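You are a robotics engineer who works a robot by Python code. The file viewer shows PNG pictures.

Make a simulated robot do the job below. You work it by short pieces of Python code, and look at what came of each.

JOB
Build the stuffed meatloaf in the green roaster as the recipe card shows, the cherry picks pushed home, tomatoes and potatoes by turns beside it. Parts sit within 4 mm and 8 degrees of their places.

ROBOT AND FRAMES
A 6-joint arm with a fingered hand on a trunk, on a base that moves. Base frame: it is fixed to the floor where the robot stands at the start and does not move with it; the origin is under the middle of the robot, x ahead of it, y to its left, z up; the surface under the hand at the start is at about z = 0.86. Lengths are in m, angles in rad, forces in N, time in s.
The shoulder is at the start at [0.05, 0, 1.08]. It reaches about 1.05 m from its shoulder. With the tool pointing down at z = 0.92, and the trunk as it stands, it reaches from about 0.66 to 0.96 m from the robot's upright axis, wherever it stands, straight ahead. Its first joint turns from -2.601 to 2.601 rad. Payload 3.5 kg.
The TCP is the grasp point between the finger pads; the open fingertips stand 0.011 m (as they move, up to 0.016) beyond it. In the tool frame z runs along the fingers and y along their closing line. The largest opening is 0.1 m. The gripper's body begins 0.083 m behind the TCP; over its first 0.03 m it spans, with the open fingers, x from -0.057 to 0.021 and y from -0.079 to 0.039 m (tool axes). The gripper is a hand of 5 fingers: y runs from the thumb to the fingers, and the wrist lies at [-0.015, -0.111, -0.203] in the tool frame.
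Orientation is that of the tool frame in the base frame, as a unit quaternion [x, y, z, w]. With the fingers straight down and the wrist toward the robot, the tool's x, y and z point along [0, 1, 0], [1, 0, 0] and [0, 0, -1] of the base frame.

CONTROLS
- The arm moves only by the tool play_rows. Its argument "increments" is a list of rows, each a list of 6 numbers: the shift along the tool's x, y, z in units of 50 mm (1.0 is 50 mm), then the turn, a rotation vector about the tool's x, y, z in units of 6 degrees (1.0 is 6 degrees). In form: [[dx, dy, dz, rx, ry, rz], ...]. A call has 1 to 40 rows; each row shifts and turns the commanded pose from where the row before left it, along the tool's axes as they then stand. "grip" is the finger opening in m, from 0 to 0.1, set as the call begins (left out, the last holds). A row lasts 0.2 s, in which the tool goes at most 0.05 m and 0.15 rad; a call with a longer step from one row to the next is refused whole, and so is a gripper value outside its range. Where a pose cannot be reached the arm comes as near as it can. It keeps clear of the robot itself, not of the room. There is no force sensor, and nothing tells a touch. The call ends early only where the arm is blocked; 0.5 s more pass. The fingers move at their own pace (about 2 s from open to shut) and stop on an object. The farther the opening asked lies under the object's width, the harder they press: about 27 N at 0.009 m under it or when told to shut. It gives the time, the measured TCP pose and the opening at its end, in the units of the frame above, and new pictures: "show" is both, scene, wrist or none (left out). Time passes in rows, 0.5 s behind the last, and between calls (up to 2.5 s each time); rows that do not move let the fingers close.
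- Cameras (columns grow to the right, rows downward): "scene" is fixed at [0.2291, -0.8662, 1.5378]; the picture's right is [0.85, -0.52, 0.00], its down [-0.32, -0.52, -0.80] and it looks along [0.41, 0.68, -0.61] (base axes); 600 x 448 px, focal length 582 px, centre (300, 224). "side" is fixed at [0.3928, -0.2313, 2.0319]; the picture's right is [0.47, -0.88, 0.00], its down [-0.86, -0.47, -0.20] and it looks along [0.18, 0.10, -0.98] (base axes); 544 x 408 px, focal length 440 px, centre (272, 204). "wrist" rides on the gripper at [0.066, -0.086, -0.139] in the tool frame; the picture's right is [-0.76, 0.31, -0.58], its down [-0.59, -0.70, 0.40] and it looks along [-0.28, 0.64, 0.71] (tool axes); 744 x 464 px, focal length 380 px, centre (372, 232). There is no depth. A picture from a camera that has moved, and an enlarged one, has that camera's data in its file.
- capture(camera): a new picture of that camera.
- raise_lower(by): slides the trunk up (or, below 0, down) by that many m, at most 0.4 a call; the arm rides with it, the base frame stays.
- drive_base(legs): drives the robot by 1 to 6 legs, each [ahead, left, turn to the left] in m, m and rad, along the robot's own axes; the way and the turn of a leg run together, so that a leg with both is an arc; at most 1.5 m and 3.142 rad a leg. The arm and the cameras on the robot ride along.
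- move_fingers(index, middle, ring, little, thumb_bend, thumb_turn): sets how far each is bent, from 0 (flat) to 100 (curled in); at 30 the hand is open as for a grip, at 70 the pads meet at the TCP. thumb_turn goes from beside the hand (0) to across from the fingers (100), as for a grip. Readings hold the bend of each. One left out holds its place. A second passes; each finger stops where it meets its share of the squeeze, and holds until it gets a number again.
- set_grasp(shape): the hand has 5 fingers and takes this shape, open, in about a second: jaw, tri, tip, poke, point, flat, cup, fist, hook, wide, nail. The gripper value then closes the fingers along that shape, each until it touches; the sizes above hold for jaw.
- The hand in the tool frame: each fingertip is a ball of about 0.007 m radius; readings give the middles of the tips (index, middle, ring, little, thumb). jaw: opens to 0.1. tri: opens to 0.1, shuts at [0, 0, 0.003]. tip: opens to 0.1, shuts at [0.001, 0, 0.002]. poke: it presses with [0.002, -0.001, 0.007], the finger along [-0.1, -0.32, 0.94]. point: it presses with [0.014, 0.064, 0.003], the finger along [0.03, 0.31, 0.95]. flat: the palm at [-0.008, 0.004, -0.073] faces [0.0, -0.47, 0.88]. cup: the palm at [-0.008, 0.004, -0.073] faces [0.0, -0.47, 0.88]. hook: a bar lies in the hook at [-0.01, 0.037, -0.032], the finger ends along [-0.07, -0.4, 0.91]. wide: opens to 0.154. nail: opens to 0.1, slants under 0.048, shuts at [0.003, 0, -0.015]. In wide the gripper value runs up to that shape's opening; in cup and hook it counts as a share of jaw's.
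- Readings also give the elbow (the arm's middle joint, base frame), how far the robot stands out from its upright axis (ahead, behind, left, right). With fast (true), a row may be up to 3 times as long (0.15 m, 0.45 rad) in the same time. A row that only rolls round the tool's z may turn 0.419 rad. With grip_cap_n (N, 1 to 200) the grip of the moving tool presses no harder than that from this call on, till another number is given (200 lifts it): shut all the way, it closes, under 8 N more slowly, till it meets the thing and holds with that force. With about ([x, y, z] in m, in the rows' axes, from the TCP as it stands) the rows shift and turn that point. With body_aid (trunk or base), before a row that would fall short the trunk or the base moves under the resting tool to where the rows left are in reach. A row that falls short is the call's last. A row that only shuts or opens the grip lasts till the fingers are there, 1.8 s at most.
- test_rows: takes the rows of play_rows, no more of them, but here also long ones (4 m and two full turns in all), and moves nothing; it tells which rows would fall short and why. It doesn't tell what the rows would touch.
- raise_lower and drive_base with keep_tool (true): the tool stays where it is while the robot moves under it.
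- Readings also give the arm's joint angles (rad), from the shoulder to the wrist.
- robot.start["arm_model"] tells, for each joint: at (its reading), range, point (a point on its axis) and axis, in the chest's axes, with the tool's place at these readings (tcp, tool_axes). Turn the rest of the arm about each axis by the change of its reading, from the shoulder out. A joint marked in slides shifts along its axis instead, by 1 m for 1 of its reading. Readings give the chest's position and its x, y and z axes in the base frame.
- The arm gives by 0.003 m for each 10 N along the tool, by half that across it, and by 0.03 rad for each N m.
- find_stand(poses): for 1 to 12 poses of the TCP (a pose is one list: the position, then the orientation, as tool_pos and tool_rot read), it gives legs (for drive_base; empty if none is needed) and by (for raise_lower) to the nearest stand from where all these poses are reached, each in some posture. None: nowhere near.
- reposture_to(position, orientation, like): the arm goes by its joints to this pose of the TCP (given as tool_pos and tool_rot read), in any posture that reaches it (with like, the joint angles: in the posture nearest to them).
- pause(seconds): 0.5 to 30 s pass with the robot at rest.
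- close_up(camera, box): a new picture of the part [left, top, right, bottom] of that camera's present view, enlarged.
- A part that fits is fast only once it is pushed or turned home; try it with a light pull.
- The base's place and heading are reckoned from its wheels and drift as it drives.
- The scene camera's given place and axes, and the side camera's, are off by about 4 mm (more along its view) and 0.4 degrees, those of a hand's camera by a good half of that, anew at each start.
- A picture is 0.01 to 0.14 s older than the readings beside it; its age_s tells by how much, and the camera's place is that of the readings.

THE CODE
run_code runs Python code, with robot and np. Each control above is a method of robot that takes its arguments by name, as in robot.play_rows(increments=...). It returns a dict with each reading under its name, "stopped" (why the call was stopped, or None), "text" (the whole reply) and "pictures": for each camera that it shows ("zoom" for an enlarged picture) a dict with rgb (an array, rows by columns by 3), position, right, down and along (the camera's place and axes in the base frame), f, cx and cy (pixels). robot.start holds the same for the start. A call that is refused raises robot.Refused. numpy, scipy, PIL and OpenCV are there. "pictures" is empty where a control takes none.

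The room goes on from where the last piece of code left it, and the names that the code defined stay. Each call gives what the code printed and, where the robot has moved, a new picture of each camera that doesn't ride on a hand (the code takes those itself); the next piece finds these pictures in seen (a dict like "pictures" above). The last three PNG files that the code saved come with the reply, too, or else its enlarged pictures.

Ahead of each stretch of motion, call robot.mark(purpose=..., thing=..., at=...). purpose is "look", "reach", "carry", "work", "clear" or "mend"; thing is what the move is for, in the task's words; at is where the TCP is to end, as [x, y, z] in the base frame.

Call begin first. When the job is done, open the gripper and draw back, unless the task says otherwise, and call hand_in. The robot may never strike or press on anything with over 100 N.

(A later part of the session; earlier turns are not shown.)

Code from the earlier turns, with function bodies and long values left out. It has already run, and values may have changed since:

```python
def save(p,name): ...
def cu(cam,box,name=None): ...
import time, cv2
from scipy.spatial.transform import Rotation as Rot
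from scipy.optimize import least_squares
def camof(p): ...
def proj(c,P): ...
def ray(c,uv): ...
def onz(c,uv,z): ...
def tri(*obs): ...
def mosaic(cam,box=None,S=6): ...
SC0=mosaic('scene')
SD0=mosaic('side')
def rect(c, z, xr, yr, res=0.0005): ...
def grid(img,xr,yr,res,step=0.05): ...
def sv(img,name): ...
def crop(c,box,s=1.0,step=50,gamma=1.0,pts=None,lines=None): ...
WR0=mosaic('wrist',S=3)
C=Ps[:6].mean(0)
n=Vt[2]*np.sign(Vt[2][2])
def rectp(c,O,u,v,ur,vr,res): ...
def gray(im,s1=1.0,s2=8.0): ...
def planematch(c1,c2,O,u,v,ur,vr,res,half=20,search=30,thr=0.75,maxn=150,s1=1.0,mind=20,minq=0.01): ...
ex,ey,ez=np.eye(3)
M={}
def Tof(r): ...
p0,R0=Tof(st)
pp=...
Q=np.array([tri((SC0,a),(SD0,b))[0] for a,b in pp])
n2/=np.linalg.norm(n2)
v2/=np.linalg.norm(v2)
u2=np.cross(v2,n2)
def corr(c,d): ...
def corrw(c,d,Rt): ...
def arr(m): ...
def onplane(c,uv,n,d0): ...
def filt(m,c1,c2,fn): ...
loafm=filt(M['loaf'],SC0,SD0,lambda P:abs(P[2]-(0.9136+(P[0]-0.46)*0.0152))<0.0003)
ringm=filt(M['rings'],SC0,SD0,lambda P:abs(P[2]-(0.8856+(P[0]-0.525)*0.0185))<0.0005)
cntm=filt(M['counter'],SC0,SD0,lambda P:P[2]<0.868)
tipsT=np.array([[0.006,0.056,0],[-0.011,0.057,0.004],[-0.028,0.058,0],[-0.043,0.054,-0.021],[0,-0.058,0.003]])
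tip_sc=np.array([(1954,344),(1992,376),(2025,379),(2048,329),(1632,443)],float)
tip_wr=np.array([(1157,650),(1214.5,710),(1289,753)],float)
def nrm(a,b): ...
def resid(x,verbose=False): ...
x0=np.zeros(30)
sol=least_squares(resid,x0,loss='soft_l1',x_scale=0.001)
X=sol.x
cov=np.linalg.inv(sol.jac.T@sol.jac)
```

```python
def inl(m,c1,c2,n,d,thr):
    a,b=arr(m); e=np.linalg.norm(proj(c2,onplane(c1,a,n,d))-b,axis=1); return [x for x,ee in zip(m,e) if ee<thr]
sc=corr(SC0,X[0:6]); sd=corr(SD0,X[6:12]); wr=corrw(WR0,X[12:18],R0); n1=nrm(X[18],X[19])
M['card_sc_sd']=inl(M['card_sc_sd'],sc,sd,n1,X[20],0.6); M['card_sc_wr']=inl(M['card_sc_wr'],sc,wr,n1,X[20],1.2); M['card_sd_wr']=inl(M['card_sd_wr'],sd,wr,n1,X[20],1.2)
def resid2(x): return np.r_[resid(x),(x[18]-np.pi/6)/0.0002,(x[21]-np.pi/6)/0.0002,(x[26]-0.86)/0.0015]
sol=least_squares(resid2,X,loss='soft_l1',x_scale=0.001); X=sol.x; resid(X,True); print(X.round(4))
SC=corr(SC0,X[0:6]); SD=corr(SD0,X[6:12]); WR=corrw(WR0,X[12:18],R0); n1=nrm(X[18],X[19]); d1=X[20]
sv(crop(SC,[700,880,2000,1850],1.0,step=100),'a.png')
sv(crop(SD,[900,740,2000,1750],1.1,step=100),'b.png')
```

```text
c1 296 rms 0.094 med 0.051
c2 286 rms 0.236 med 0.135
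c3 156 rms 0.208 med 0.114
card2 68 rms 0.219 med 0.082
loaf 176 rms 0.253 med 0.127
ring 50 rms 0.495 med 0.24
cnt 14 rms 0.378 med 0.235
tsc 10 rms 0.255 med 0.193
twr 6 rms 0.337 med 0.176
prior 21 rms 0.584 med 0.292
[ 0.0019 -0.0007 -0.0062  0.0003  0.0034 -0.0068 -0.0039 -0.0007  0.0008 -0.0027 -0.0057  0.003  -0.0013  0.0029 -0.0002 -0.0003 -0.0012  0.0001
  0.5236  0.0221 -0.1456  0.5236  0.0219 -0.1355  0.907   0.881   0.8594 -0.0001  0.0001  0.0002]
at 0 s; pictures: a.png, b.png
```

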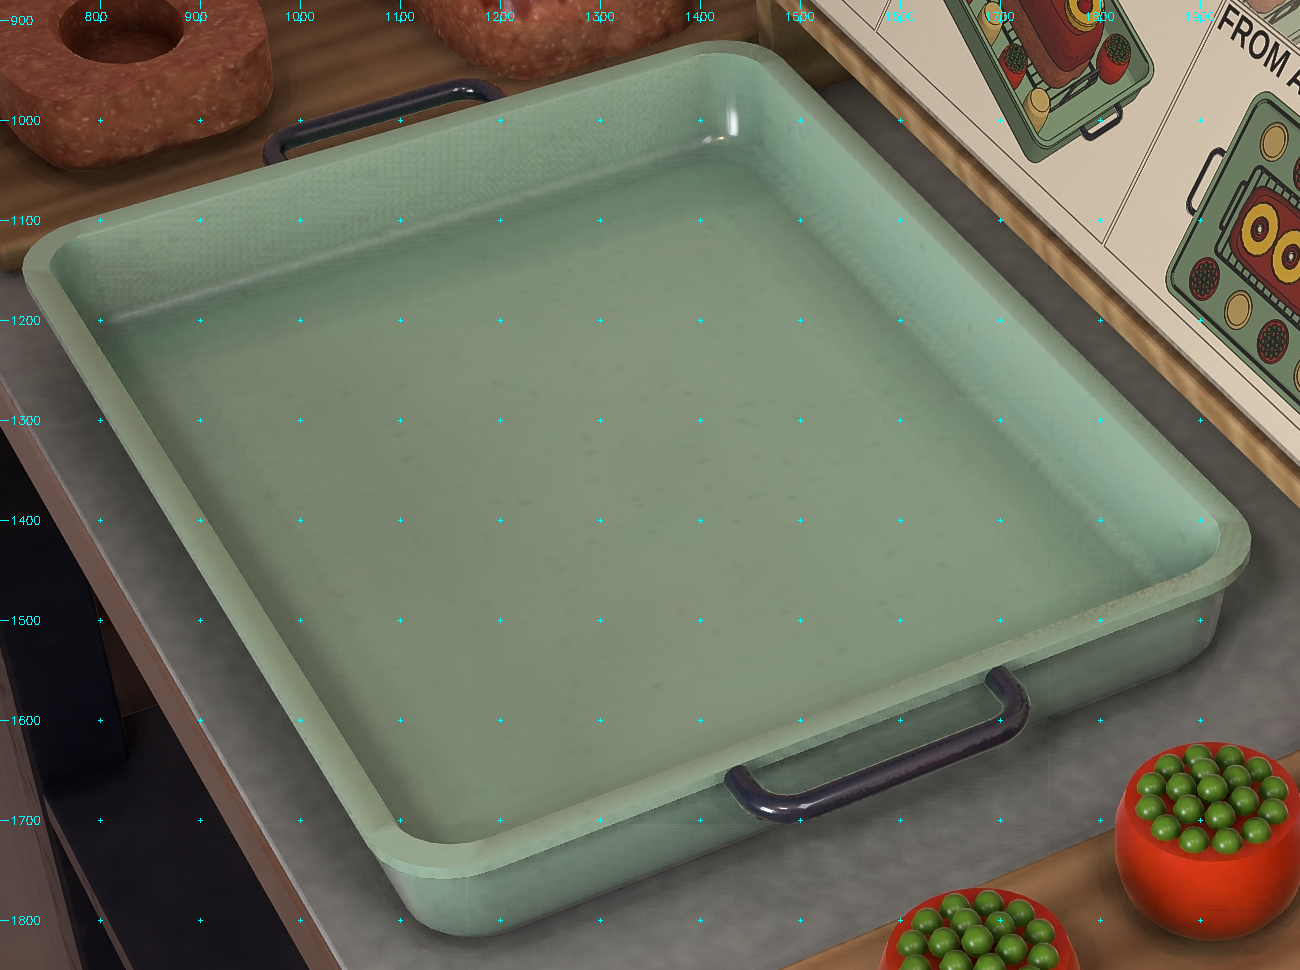

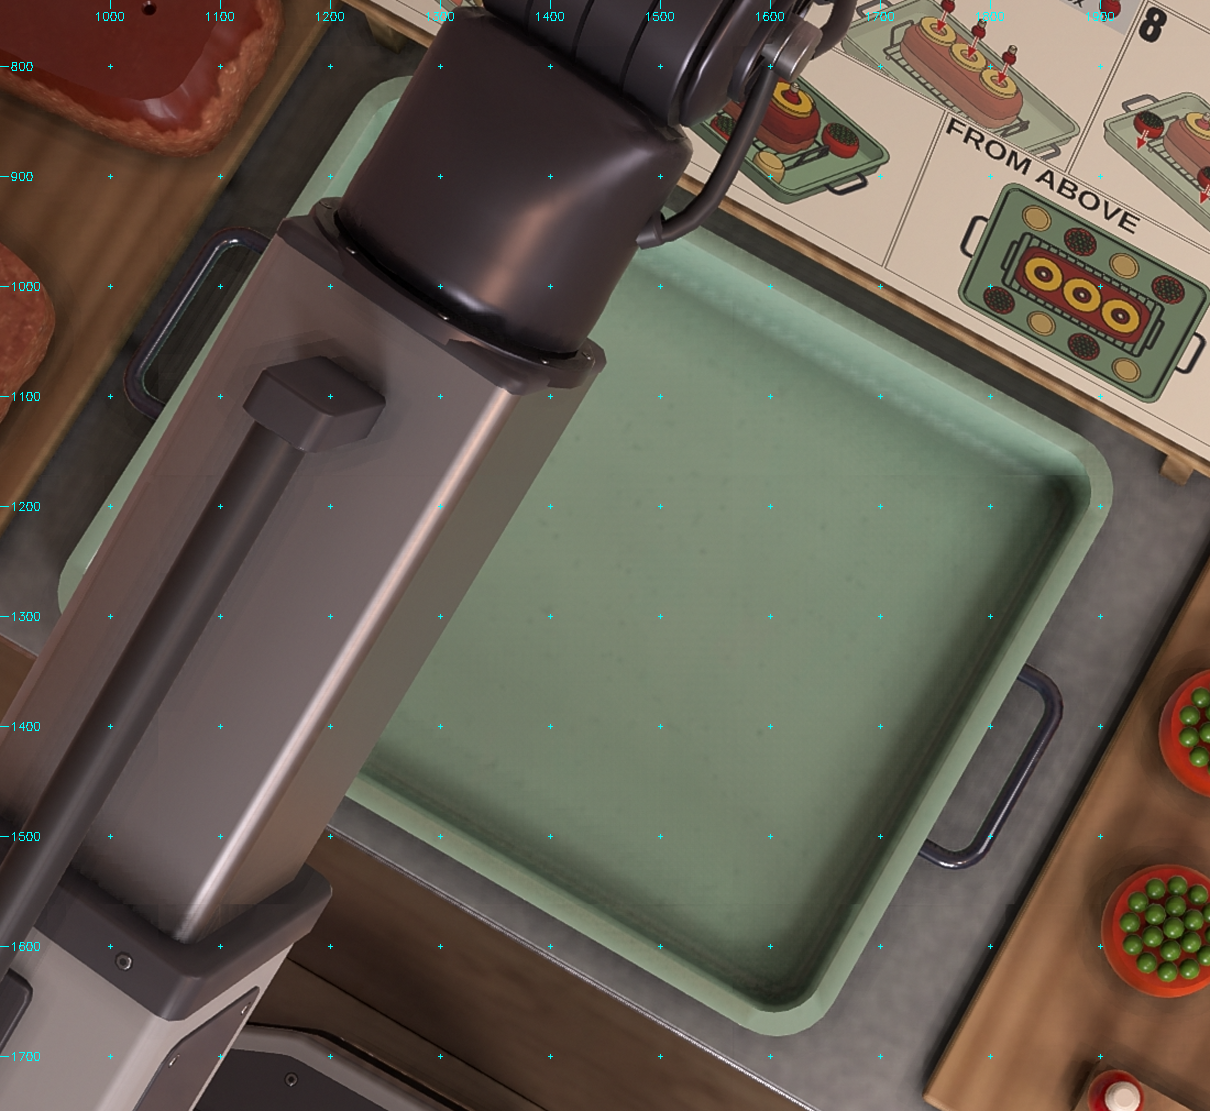

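```python
def rrect(cx,cy,yaw,hx,hy,r,z,n=8):
    pts=[]
    for k,(sx,sy) in enumerate([(1,1),(-1,1),(-1,-1),(1,-1)]):
        for a in np.linspace(k*np.pi/2,(k+1)*np.pi/2,n):
            pts.append([sx*(hx-r)+r*np.cos(a),sy*(hy-r)+r*np.sin(a)])
    pts.append(pts[0]); pts=np.array(pts); c,s=np.cos(yaw),np.sin(yaw)
    return np.c_[cx+c*pts[:,0]-s*pts[:,1],cy+s*pts[:,0]+c*pts[:,1],np.full(len(pts),z)]
def sdf_rr(P,cx,cy,yaw,hx,hy,r):
    c,s=np.cos(yaw),np.sin(yaw); dx=P[:,0]-cx;dy=P[:,1]-cy
    q=np.abs(np.c_[c*dx+s*dy,-s*dx+c*dy])-[hx-r,hy-r]
    return np.linalg.norm(np.maximum(q,0),axis=1)+np.minimum(q.max(1),0)-r
xr=(0.40,0.72);yr=(-0.27,0.19)
for c,nm in((SC,'a.png'),(SD,'b.png')):
    sv(grid(rect(c,0.9,xr,yr,0.000333333),xr,yr,0.000333333,0.02),nm)
cuu=np.array([-np.sin(X[19]),-np.cos(X[19]),0]); cvv=np.cross(n1,cuu)
Oc=onplane(SD,np.array([1650+607/2.6,820+489/2.6]),n1,d1); print(Oc,cuu,cvv)
CA=rectp(SC,Oc,cuu,cvv,(-0.06,0.06),(-0.042,0.042),0.0001); CB=rectp(SD,Oc,cuu,cvv,(-0.06,0.06),(-0.042,0.042),0.0001)
sv(((CA.astype(int)+CB)//2).astype('uint8'),'c.png')
```

```text
[ 0.72076606 -0.17842591  0.96369205] [-0.02205454 -0.99975677  0.        ] [ 0.49989936 -0.01102773  0.86601329]
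at 0 s; pictures: a.png, b.png, c.png
```

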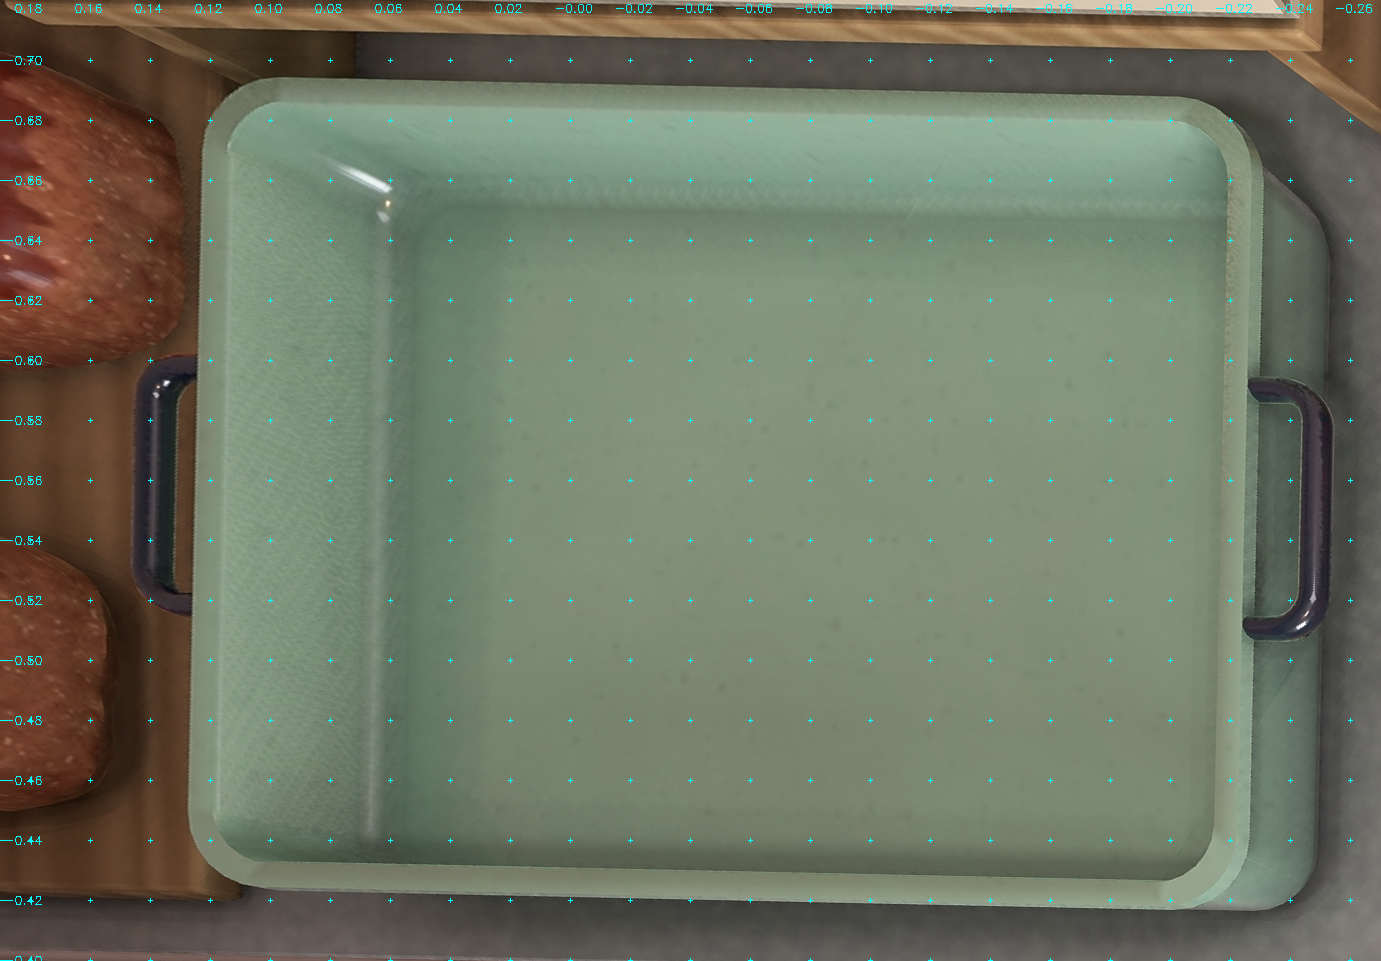

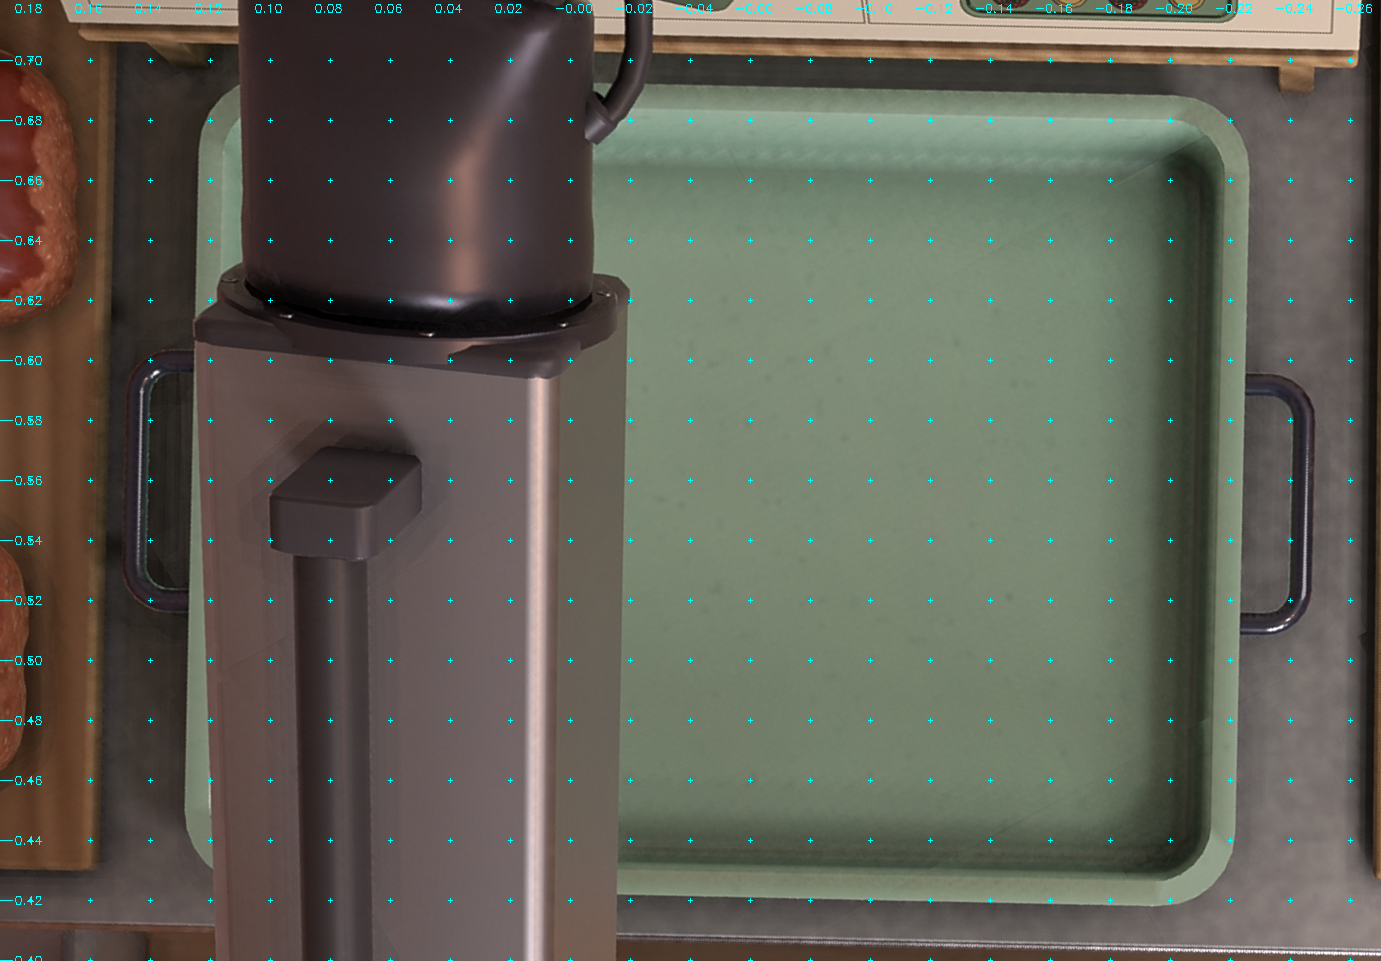

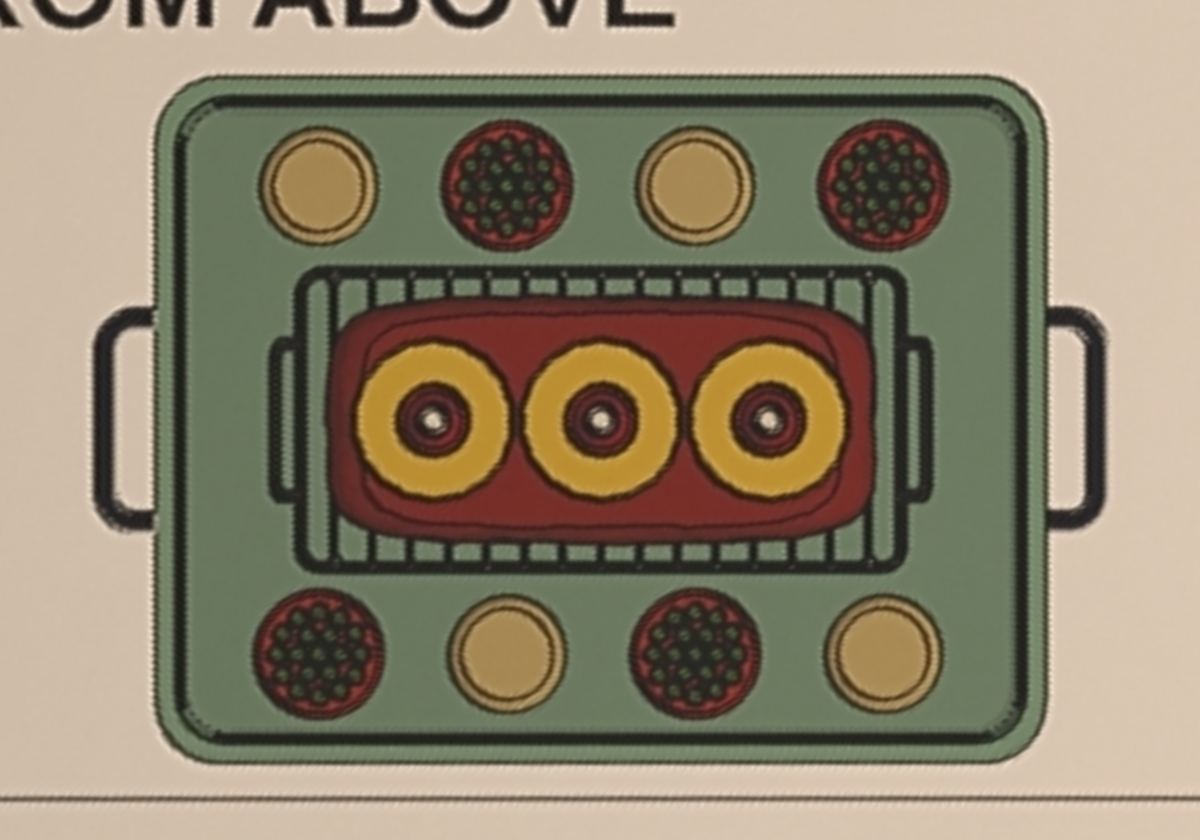

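```python
from scipy.ndimage import map_coordinates, gaussian_filter1d
def snap(c,L,w=6,minstr=3,chan=None):
    """L: Nx3 polyline; returns edge pts (pixel), normals, strengths"""
    uv=proj(c,L); t=np.gradient(uv,axis=0); t/=np.linalg.norm(t,axis=1,keepdims=True)+1e-12; nn=np.c_[-t[:,1],t[:,0]]
    s=np.arange(-w-3,w+3.01,0.25)
    prof=0
    P=uv[:,None,None,:]+nn[:,None,None,:]*s[None,:,None,None]+t[:,None,None,:]*np.array([-1.5,0,1.5])[None,None,:,None]-0.5
    im=c['rgb']
    mx=P[...,0].reshape(len(uv),-1).astype('float32'); my=P[...,1].reshape(len(uv),-1).astype('float32')
    v=cv2.remap(im,mx,my,cv2.INTER_LINEAR).reshape(len(uv),len(s),3,3).astype(float).mean(2)
    if chan is not None: v=chan(v)[...,None]
    g=np.linalg.norm(gaussian_filter1d(v,4,axis=1,order=1),axis=2)*4
    g[:,:12]=0; g[:,-12:]=0
    i=g.argmax(1); st_=g[np.arange(len(uv)),i]
    ok=(st_>minstr)&(i>12)&(i<len(s)-13)
    return uv+nn*s[i][:,None],nn,ok
def fitcurves(fn,x0,w=(8,4,3),prior=None,verbose=True,minstr=3,chan=None):
    x=np.array(x0,float)
    for ww in w:
        obs=[snap(c,L,ww,minstr,chan) for c,L,m in fn(x)]
        def r(x):
            o=[(((proj(c,L)-e)*nn).sum(1))[ok&m] for (c,L,m),(e,nn,ok) in zip(fn(x),obs)]
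            if prior is not None: o.append(prior(x))
            return np.concatenate(o)
        s=least_squares(r,x,loss='cauchy',f_scale=0.7,x_scale=0.001); x=s.x
    if verbose: print('fit',x.round(4),'n',len(s.fun),'med',np.median(np.abs(s.fun)).round(2))
    return x
def dens(L,n):
    d=np.r_[0,np.cumsum(np.linalg.norm(np.diff(L,axis=0),axis=1))]; s=np.linspace(0,d[-1],n)
    return np.stack([np.interp(s,d,L[:,k]) for k in range(3)],1)
def f_ro(x):
    L=dens(rrect(x[0],x[1],x[2],x[3],x[4],x[5],x[6],12),400)
    L0=dens(rrect(0.5562,-0.049,-0.021,0.135,0.175,0.025,0.899,12),400)
    msd=(L0[:,1]<-0.03)|((L0[:,1]>0.122)&((L0[:,0]<0.5)|(L0[:,0]>0.63)))
    msc=(L0[:,0]>0.68)&(L0[:,1]>-0.2)|((L0[:,1]>0.1)&((L0[:,0]<0.5)|(L0[:,0]>0.62)))
    return [(SD,L,msd),(SC,L,msc)]
RO=fitcurves(f_ro,[0.5562,-0.049,-0.021,0.135,0.175,0.025,0.899])
m=planematch(SC,SD,np.array([0,0,0.863]),-ey,ex,(0.0,0.2),(0.44,0.66),0.0004,half=40,search=20,thr=0.4,mind=40,s1=2,minq=0.00001)
for a,b,s,P1,P2 in m:
    P,res=tri((SC,a),(SD,b)); print(P.round(4),np.round(res[0],4),round(s,2))
xr=(0.42,0.90);yr=(0.13,0.47)
sv(np.hstack([grid(rect(c,0.907,xr,yr,0.0005),xr,yr,0.0005,0.02) for c in(SD,SC)]),'a.png')
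sv(crop(SC,[560,580,1420,1080],1.5,gamma=0.7),'b.png')
sv(crop(SD,[440,520,1200,1200],1.5,gamma=0.7),'c.png')
```

```text
fit [ 0.5564 -0.0489 -0.0217  0.1353  0.1753  0.0256  0.8991] n 412 med 0.0
[ 0.5261 -0.0435  0.8631] 0.0 0.91
[ 0.5301 -0.138   0.8632] 0.0 0.83
[ 0.6105 -0.0365  0.8632] 0.0 0.88
[ 0.6037 -0.1508  0.8632] 0.0 0.84
[ 0.5554 -0.0651  0.8631] 0.0 0.83
[ 0.5858 -0.0602  0.863 ] 0.0 0.86
[ 0.5842 -0.0812  0.8632] 0.0001 0.87
[ 0.6176 -0.1324  0.8632] 0.0 0.88
[ 0.5301 -0.0772  0.8631] 0.0001 0.87
[ 0.6053 -0.0876  0.8632] 0.0 0.85
[ 0.6012 -0.0656  0.8632] 0.0001 0.88
[ 0.4989 -0.1383  0.8631] 0.0 0.73
[ 0.5745 -0.154   0.8632] 0.0 0.74
[ 0.5113 -0.124   0.8632] 0.0001 0.83
[ 0.5725 -0.1361  0.8633] 0.0 0.75
[ 0.4933 -0.0776  0.8632] 0.0001 0.78
[ 0.5109 -0.1023  0.8631] 0.0001 0.86
[ 0.5441 -0.1248  0.8632] 0.0 0.72
[ 0.6326 -0.1213  0.8633] 0.0002 0.59
[ 0.6265 -0.0776  0.8632] 0.0 0.81
[ 0.569  -0.1118  0.863 ] 0.0 0.73
[ 0.6336 -0.0415  0.8631] 0.0001 0.77
[ 0.4958 -0.0442  0.863 ] 0.0 0.7
[ 0.4701 -0.1022  0.863 ] 0.0001 0.77
[ 0.6149 -0.054   0.8631] 0.0 0.88
[ 0.5377 -0.0599  0.8631] 0.0001 0.87
[ 0.5969 -0.1308  0.8632] 0.0 0.88
[ 0.5606 -0.0835  0.8631] 0.0 0.7
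[ 0.5505 -0.0428  0.8632] 0.0 0.84
[ 0.5545 -0.138   0.8632] 0.0 0.7
[ 0.6241 -0.0971  0.8631] 0.0 0.64
[ 0.4767 -0.1365  0.8629] 0.0 0.69
[ 0.5989 -0.0495  0.8631] 0.0 0.91
[ 0.5097 -0.0843  0.8631] 0.0 0.89
[ 0.5745 -0.0395  0.8631] 0.0 0.83
[ 0.5989 -0.1032  0.8631] 0.0 0.67
[ 0.4945 -0.0962  0.8631] 0.0001 0.84
[ 0.4737 -0.0789  0.8632] 0.0 0.81
[ 0.6216 -0.1615  0.863 ] 0.0002 0.42
[ 0.5054 -0.057   0.863 ] 0.0 0.74
[ 0.4957 -0.1143  0.8631] 0.0001 0.82
[ 0.5305 -0.0947  0.8631] 0.0 0.78
[ 0.4827 -0.0633  0.8633] 0.0002 0.69
[ 0.584  -0.1176  0.8632] 0.0 0.8
[ 0.55   -0.0982  0.863 ] 0.0002 0.53
[ 0.4746 -0.1202  0.863 ] 0.0 0.72
[ 0.5523 -0.1549  0.8636] 0.0 0.55
[ 0.612  -0.1145  0.8633] 0.0001 0.81
[ 0.534  -0.1112  0.8632] 0.0001 0.65
[ 0.5141 -0.1556  0.8632] 0.0 0.76
[ 0.5817 -0.0992  0.8632] 0.0 0.82
at 0 s; pictures: a.png, b.png, c.png
```

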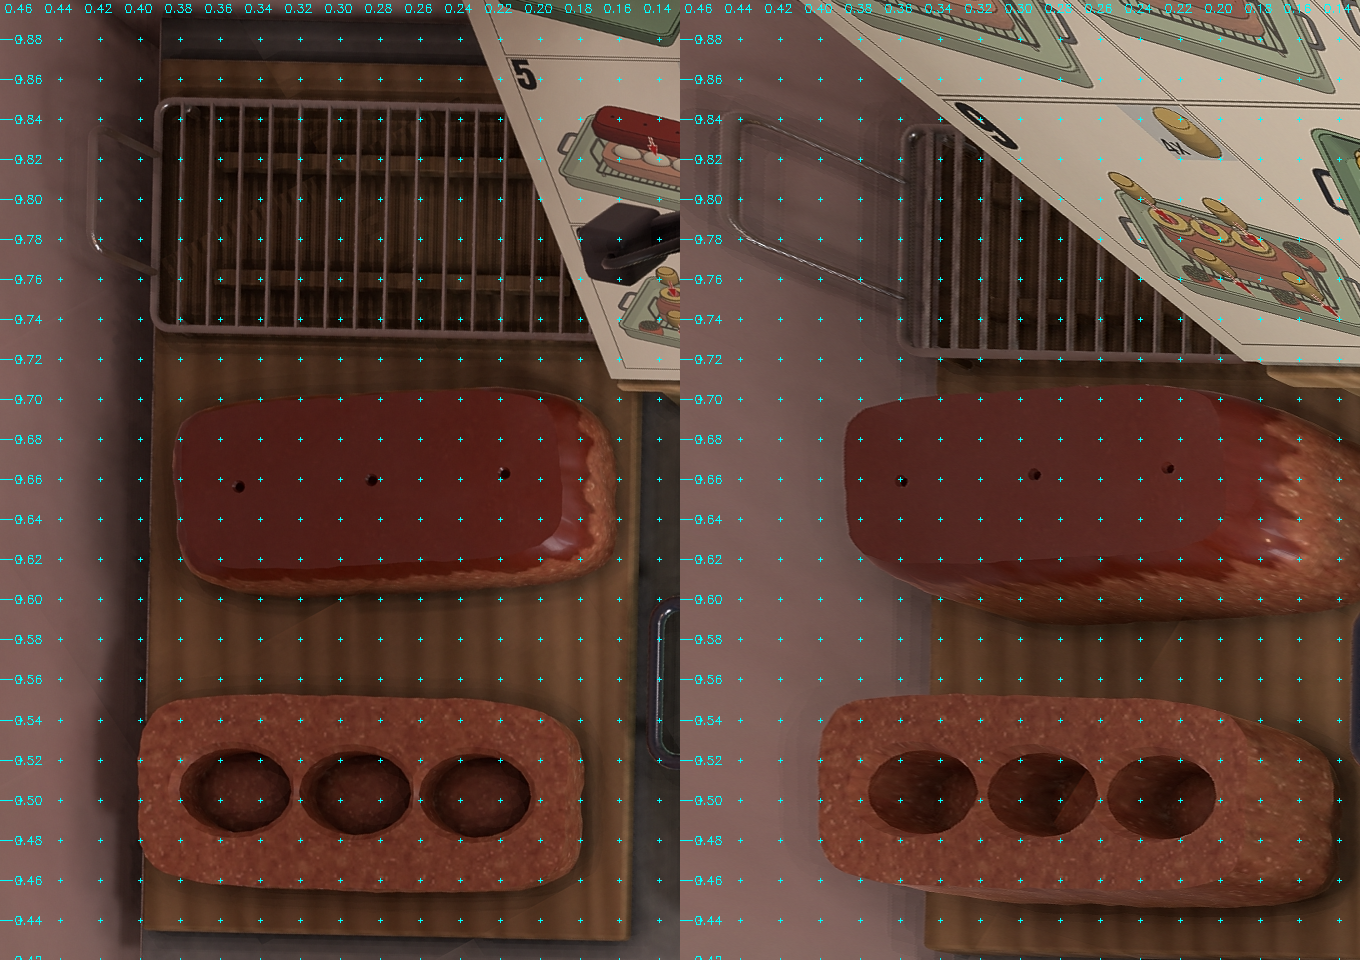

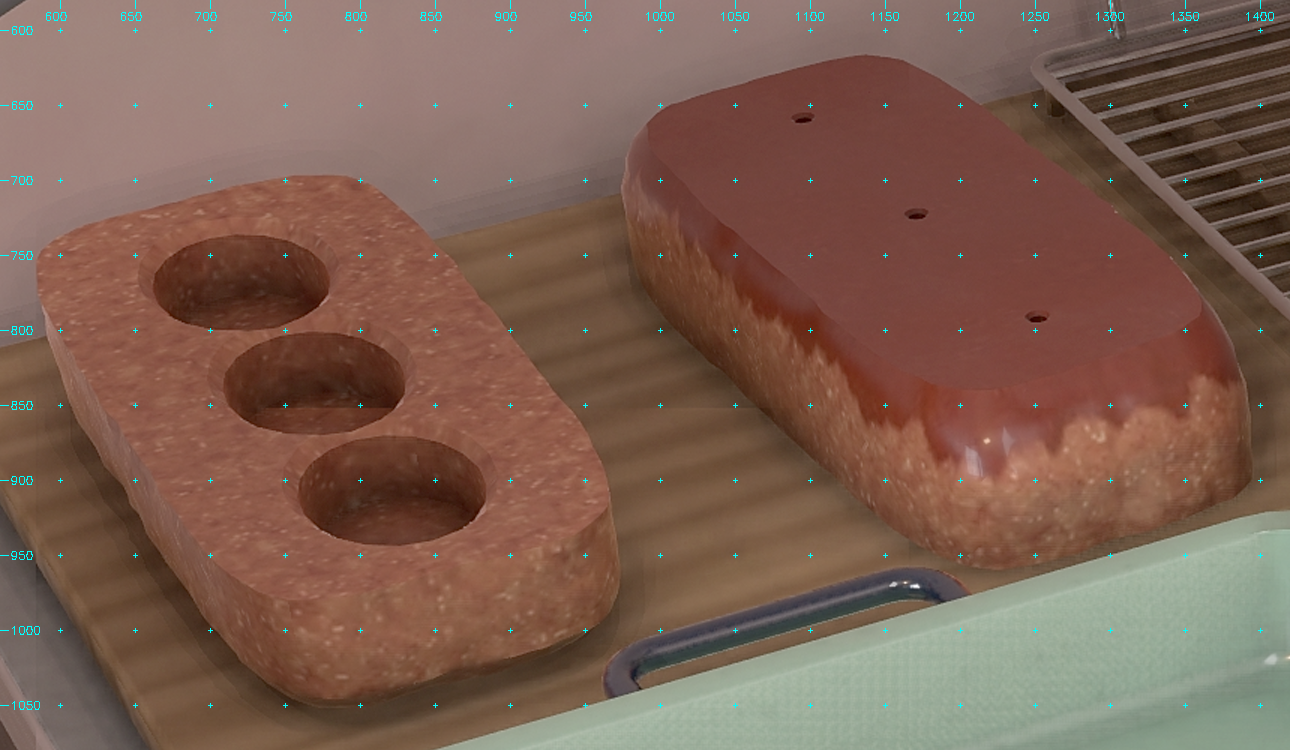

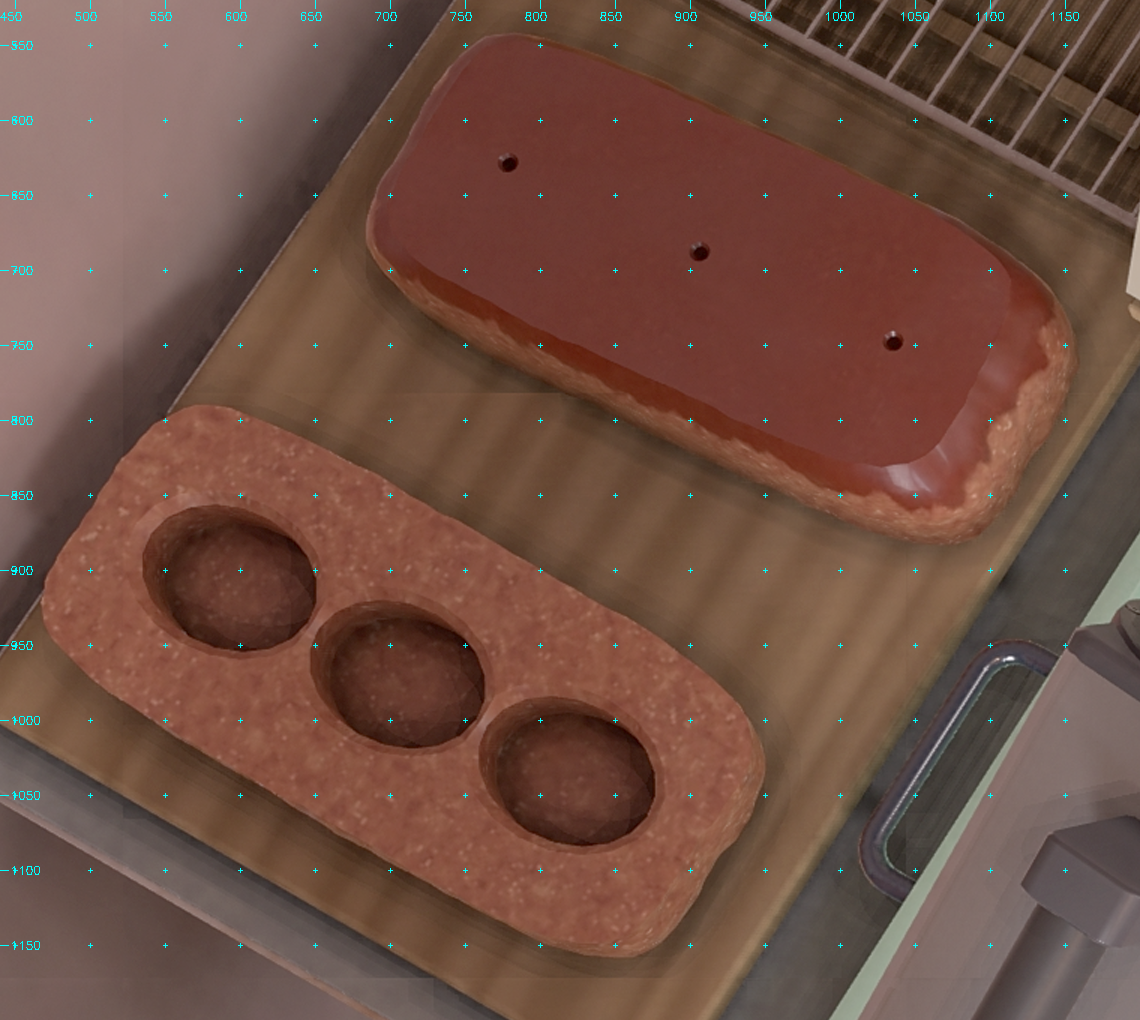

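```python
def ell(cx,cy,yaw,a,b,z,n=60):
    t=np.linspace(0,2*np.pi,n); c,s=np.cos(yaw),np.sin(yaw); u=a*np.cos(t); v=b*np.sin(t)
    return np.c_[cx+c*u-s*v,cy+s*u+c*v,np.full(n,z)]
def f_lb(x,cams=None):
    o=[]
    for k in(-1,0,1):
        L=ell(x[0]-np.sin(x[2])*k*x[3],x[1]+np.cos(x[2])*k*x[3],x[2],x[4],x[5],x[6])
        o+=[(c,L,np.ones(len(L),bool)) for c in (cams or (SC,SD))]
    return o
LB=fitcurves(f_lb,[0.503,0.292,-0.02,0.06,0.021,0.0275,0.9045],w=(4,3,3),minstr=1.5)
hs=[tri((SC,(560+a[0]/1.5,580+a[1]/1.5)),(SD,(440+b[0]/1.5,520+b[1]/1.5))) for a,b in[((243,118),(508,162.5)),((356.5,213.5),(259.5+440,251.5)),((477,317.5),(893,341))]]
print(hs)
hs=[tri((SC,(560+a[0]/1.5,580+a[1]/1.5)),(SD,(440+b[0]/1.5,520+b[1]/1.5))) for a,b in[((803,118),(508,162.5)),((916.5,213.5),(699.5,251.5)),((1037,317.5),(893,341))]]
for h in hs: print(h[0].round(4),np.round(h[1],4))
# rack
rk=[((1150+375/2.4,420+447/2.4),(740+172/2,220+362/2)),((1150+682/2.4,420+371/2.4),(740+308/2,220+163/2)),((1150+350/2.4,420+232/2.4),(740+98/2,220+255/2)),((1150+635/2.4,420+163/2.4),(740+230/2,220+68/2))]
for a,b in rk:
    P,res=tri((SC,a),(SD,b)); print('rack',P.round(4),np.round(res,4))
for nm,uv in [('card BL',(1191,715)),('card TL',(1100+177/.9,85/.9)),('card TR',(1100+1114/.9,570/.9)),('card BR',(2021.2,1170))]:
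    print(nm,onplane(SD,np.array(uv),n1,d1).round(4))
sv(crop(SC,[1000,600,1450,1000],2.6,gamma=0.7),'a.png')
sv(crop(SC,[1300,700,1650,1050],2.6,gamma=0.5),'b.png')
sv(crop(WR,[0,400,500,1392],1,gamma=0.5,step=100),'c.png')
```

```text
fit [ 0.5038  0.2937 -0.0215  0.0601  0.0209  0.0278  0.9042] n 356 med 0.24
[(array([0.57486635, 0.32479344, 0.96665144]), [np.float64(0.0668474272972297), np.float64(0.06684742729722985)]), (array([0.58022176, 0.26338237, 0.96558032]), [np.float64(0.06492829048474158), np.float64(0.06492829048474176)]), (array([0.58565502, 0.20207789, 0.96390518]), [np.float64(0.06319886811728687), np.float64(0.06319886811728684)])]
[0.6553 0.3477 0.9129] [0. 0.]
[0.6586 0.2816 0.9131] [0. 0.]
[0.6619 0.2158 0.9126] [0.0002 0.0002]
rack [0.7714 0.4059 0.8825] [0.0002 0.0002]
rack [0.8316 0.4052 0.8823] [0.0001 0.0001]
rack [0.7743 0.4152 0.9187] [0. 0.]
rack [0.8293 0.4135 0.9193] [0.0002 0.0002]
card BL [0.7056 0.158  0.9246]
card TL [0.8553 0.1543 1.184 ]
card TR [ 0.8466 -0.2653  1.1848]
card BR [ 0.6967 -0.2621  0.9252]
at 0 s; pictures: a.png, b.png, c.png
```

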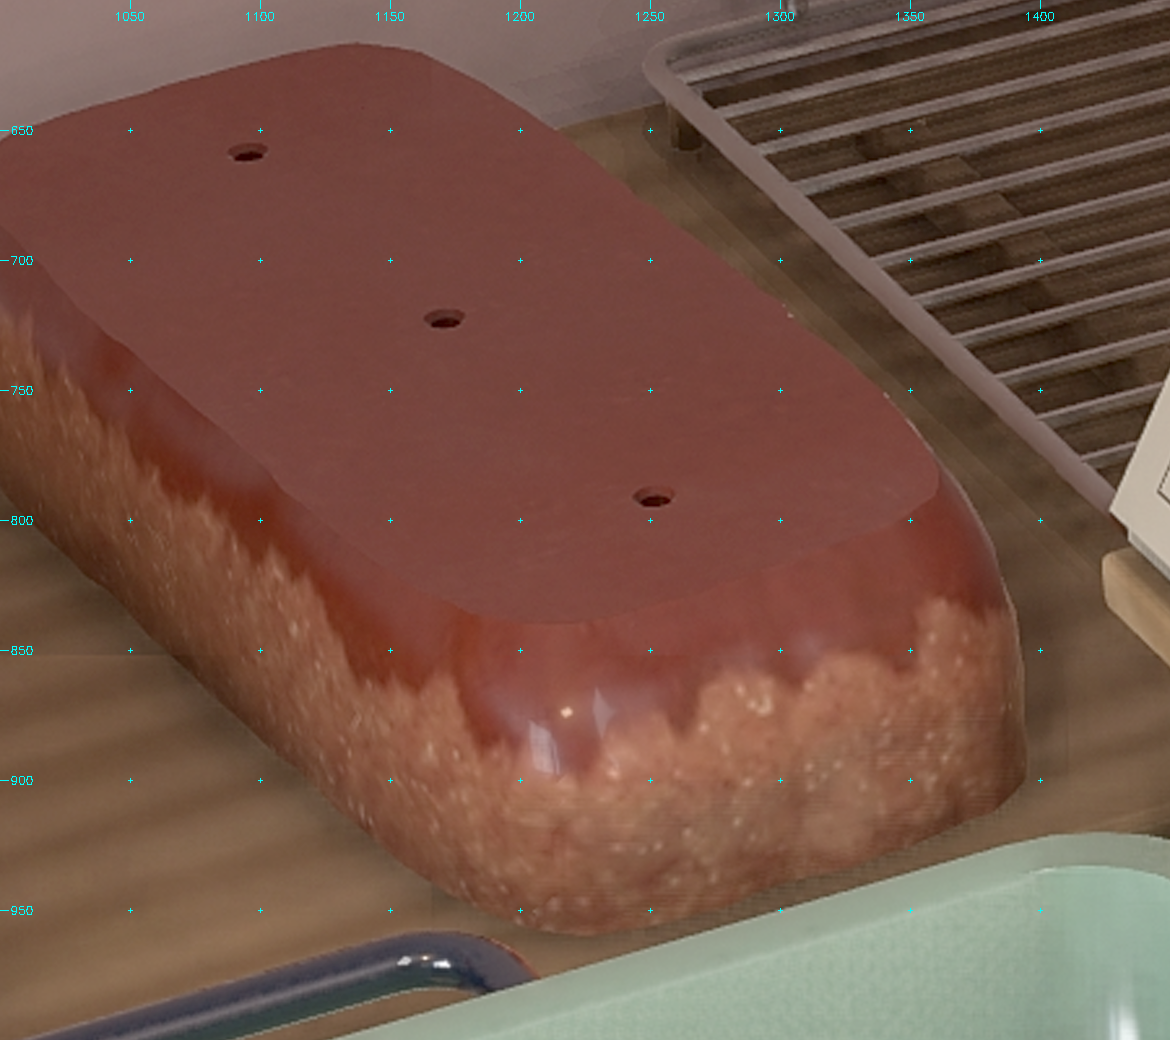

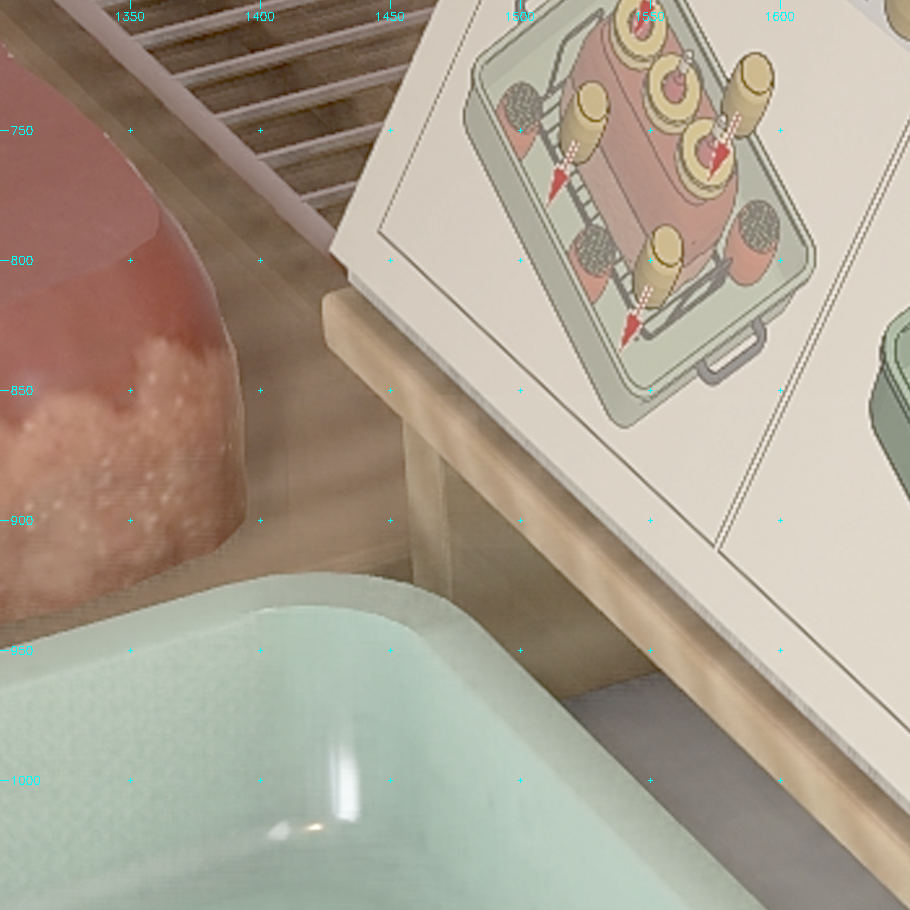

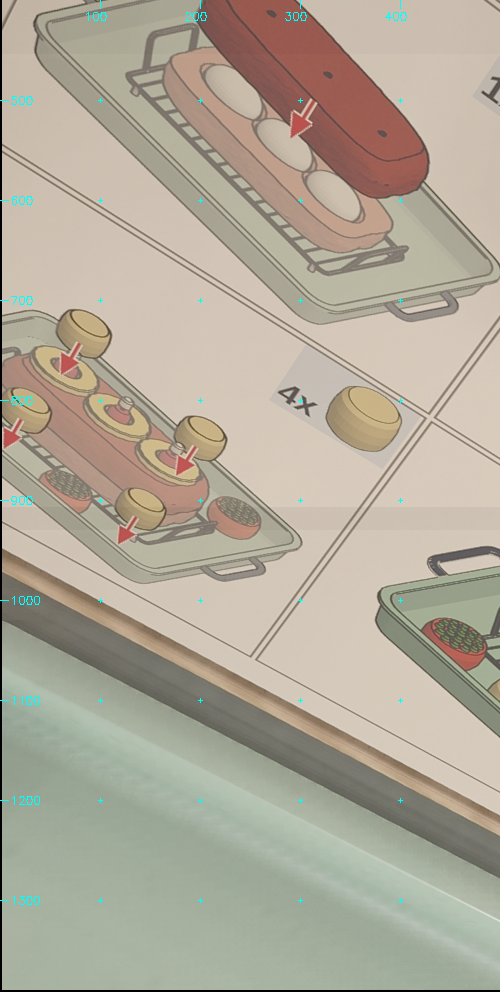

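```python
def gam(im,g): return (255*(im/255.)**g).astype('uint8')
xr=(0.71,0.92);yr=(0.13,0.47)
sv(np.vstack([grid(gam(rect(c,0.8805,xr,yr,0.00025),0.6),xr,yr,0.00025,0.02) for c in(SD,SC)]),'a.png')
sv(crop(SC,[1250,1650,2500,2600],1.1,step=100),'b.png')
sv(crop(SD,[1800,850,2750,2050],1.0,step=100),'c.png')
```

```text
at 0 s; pictures: a.png, b.png, c.png
```

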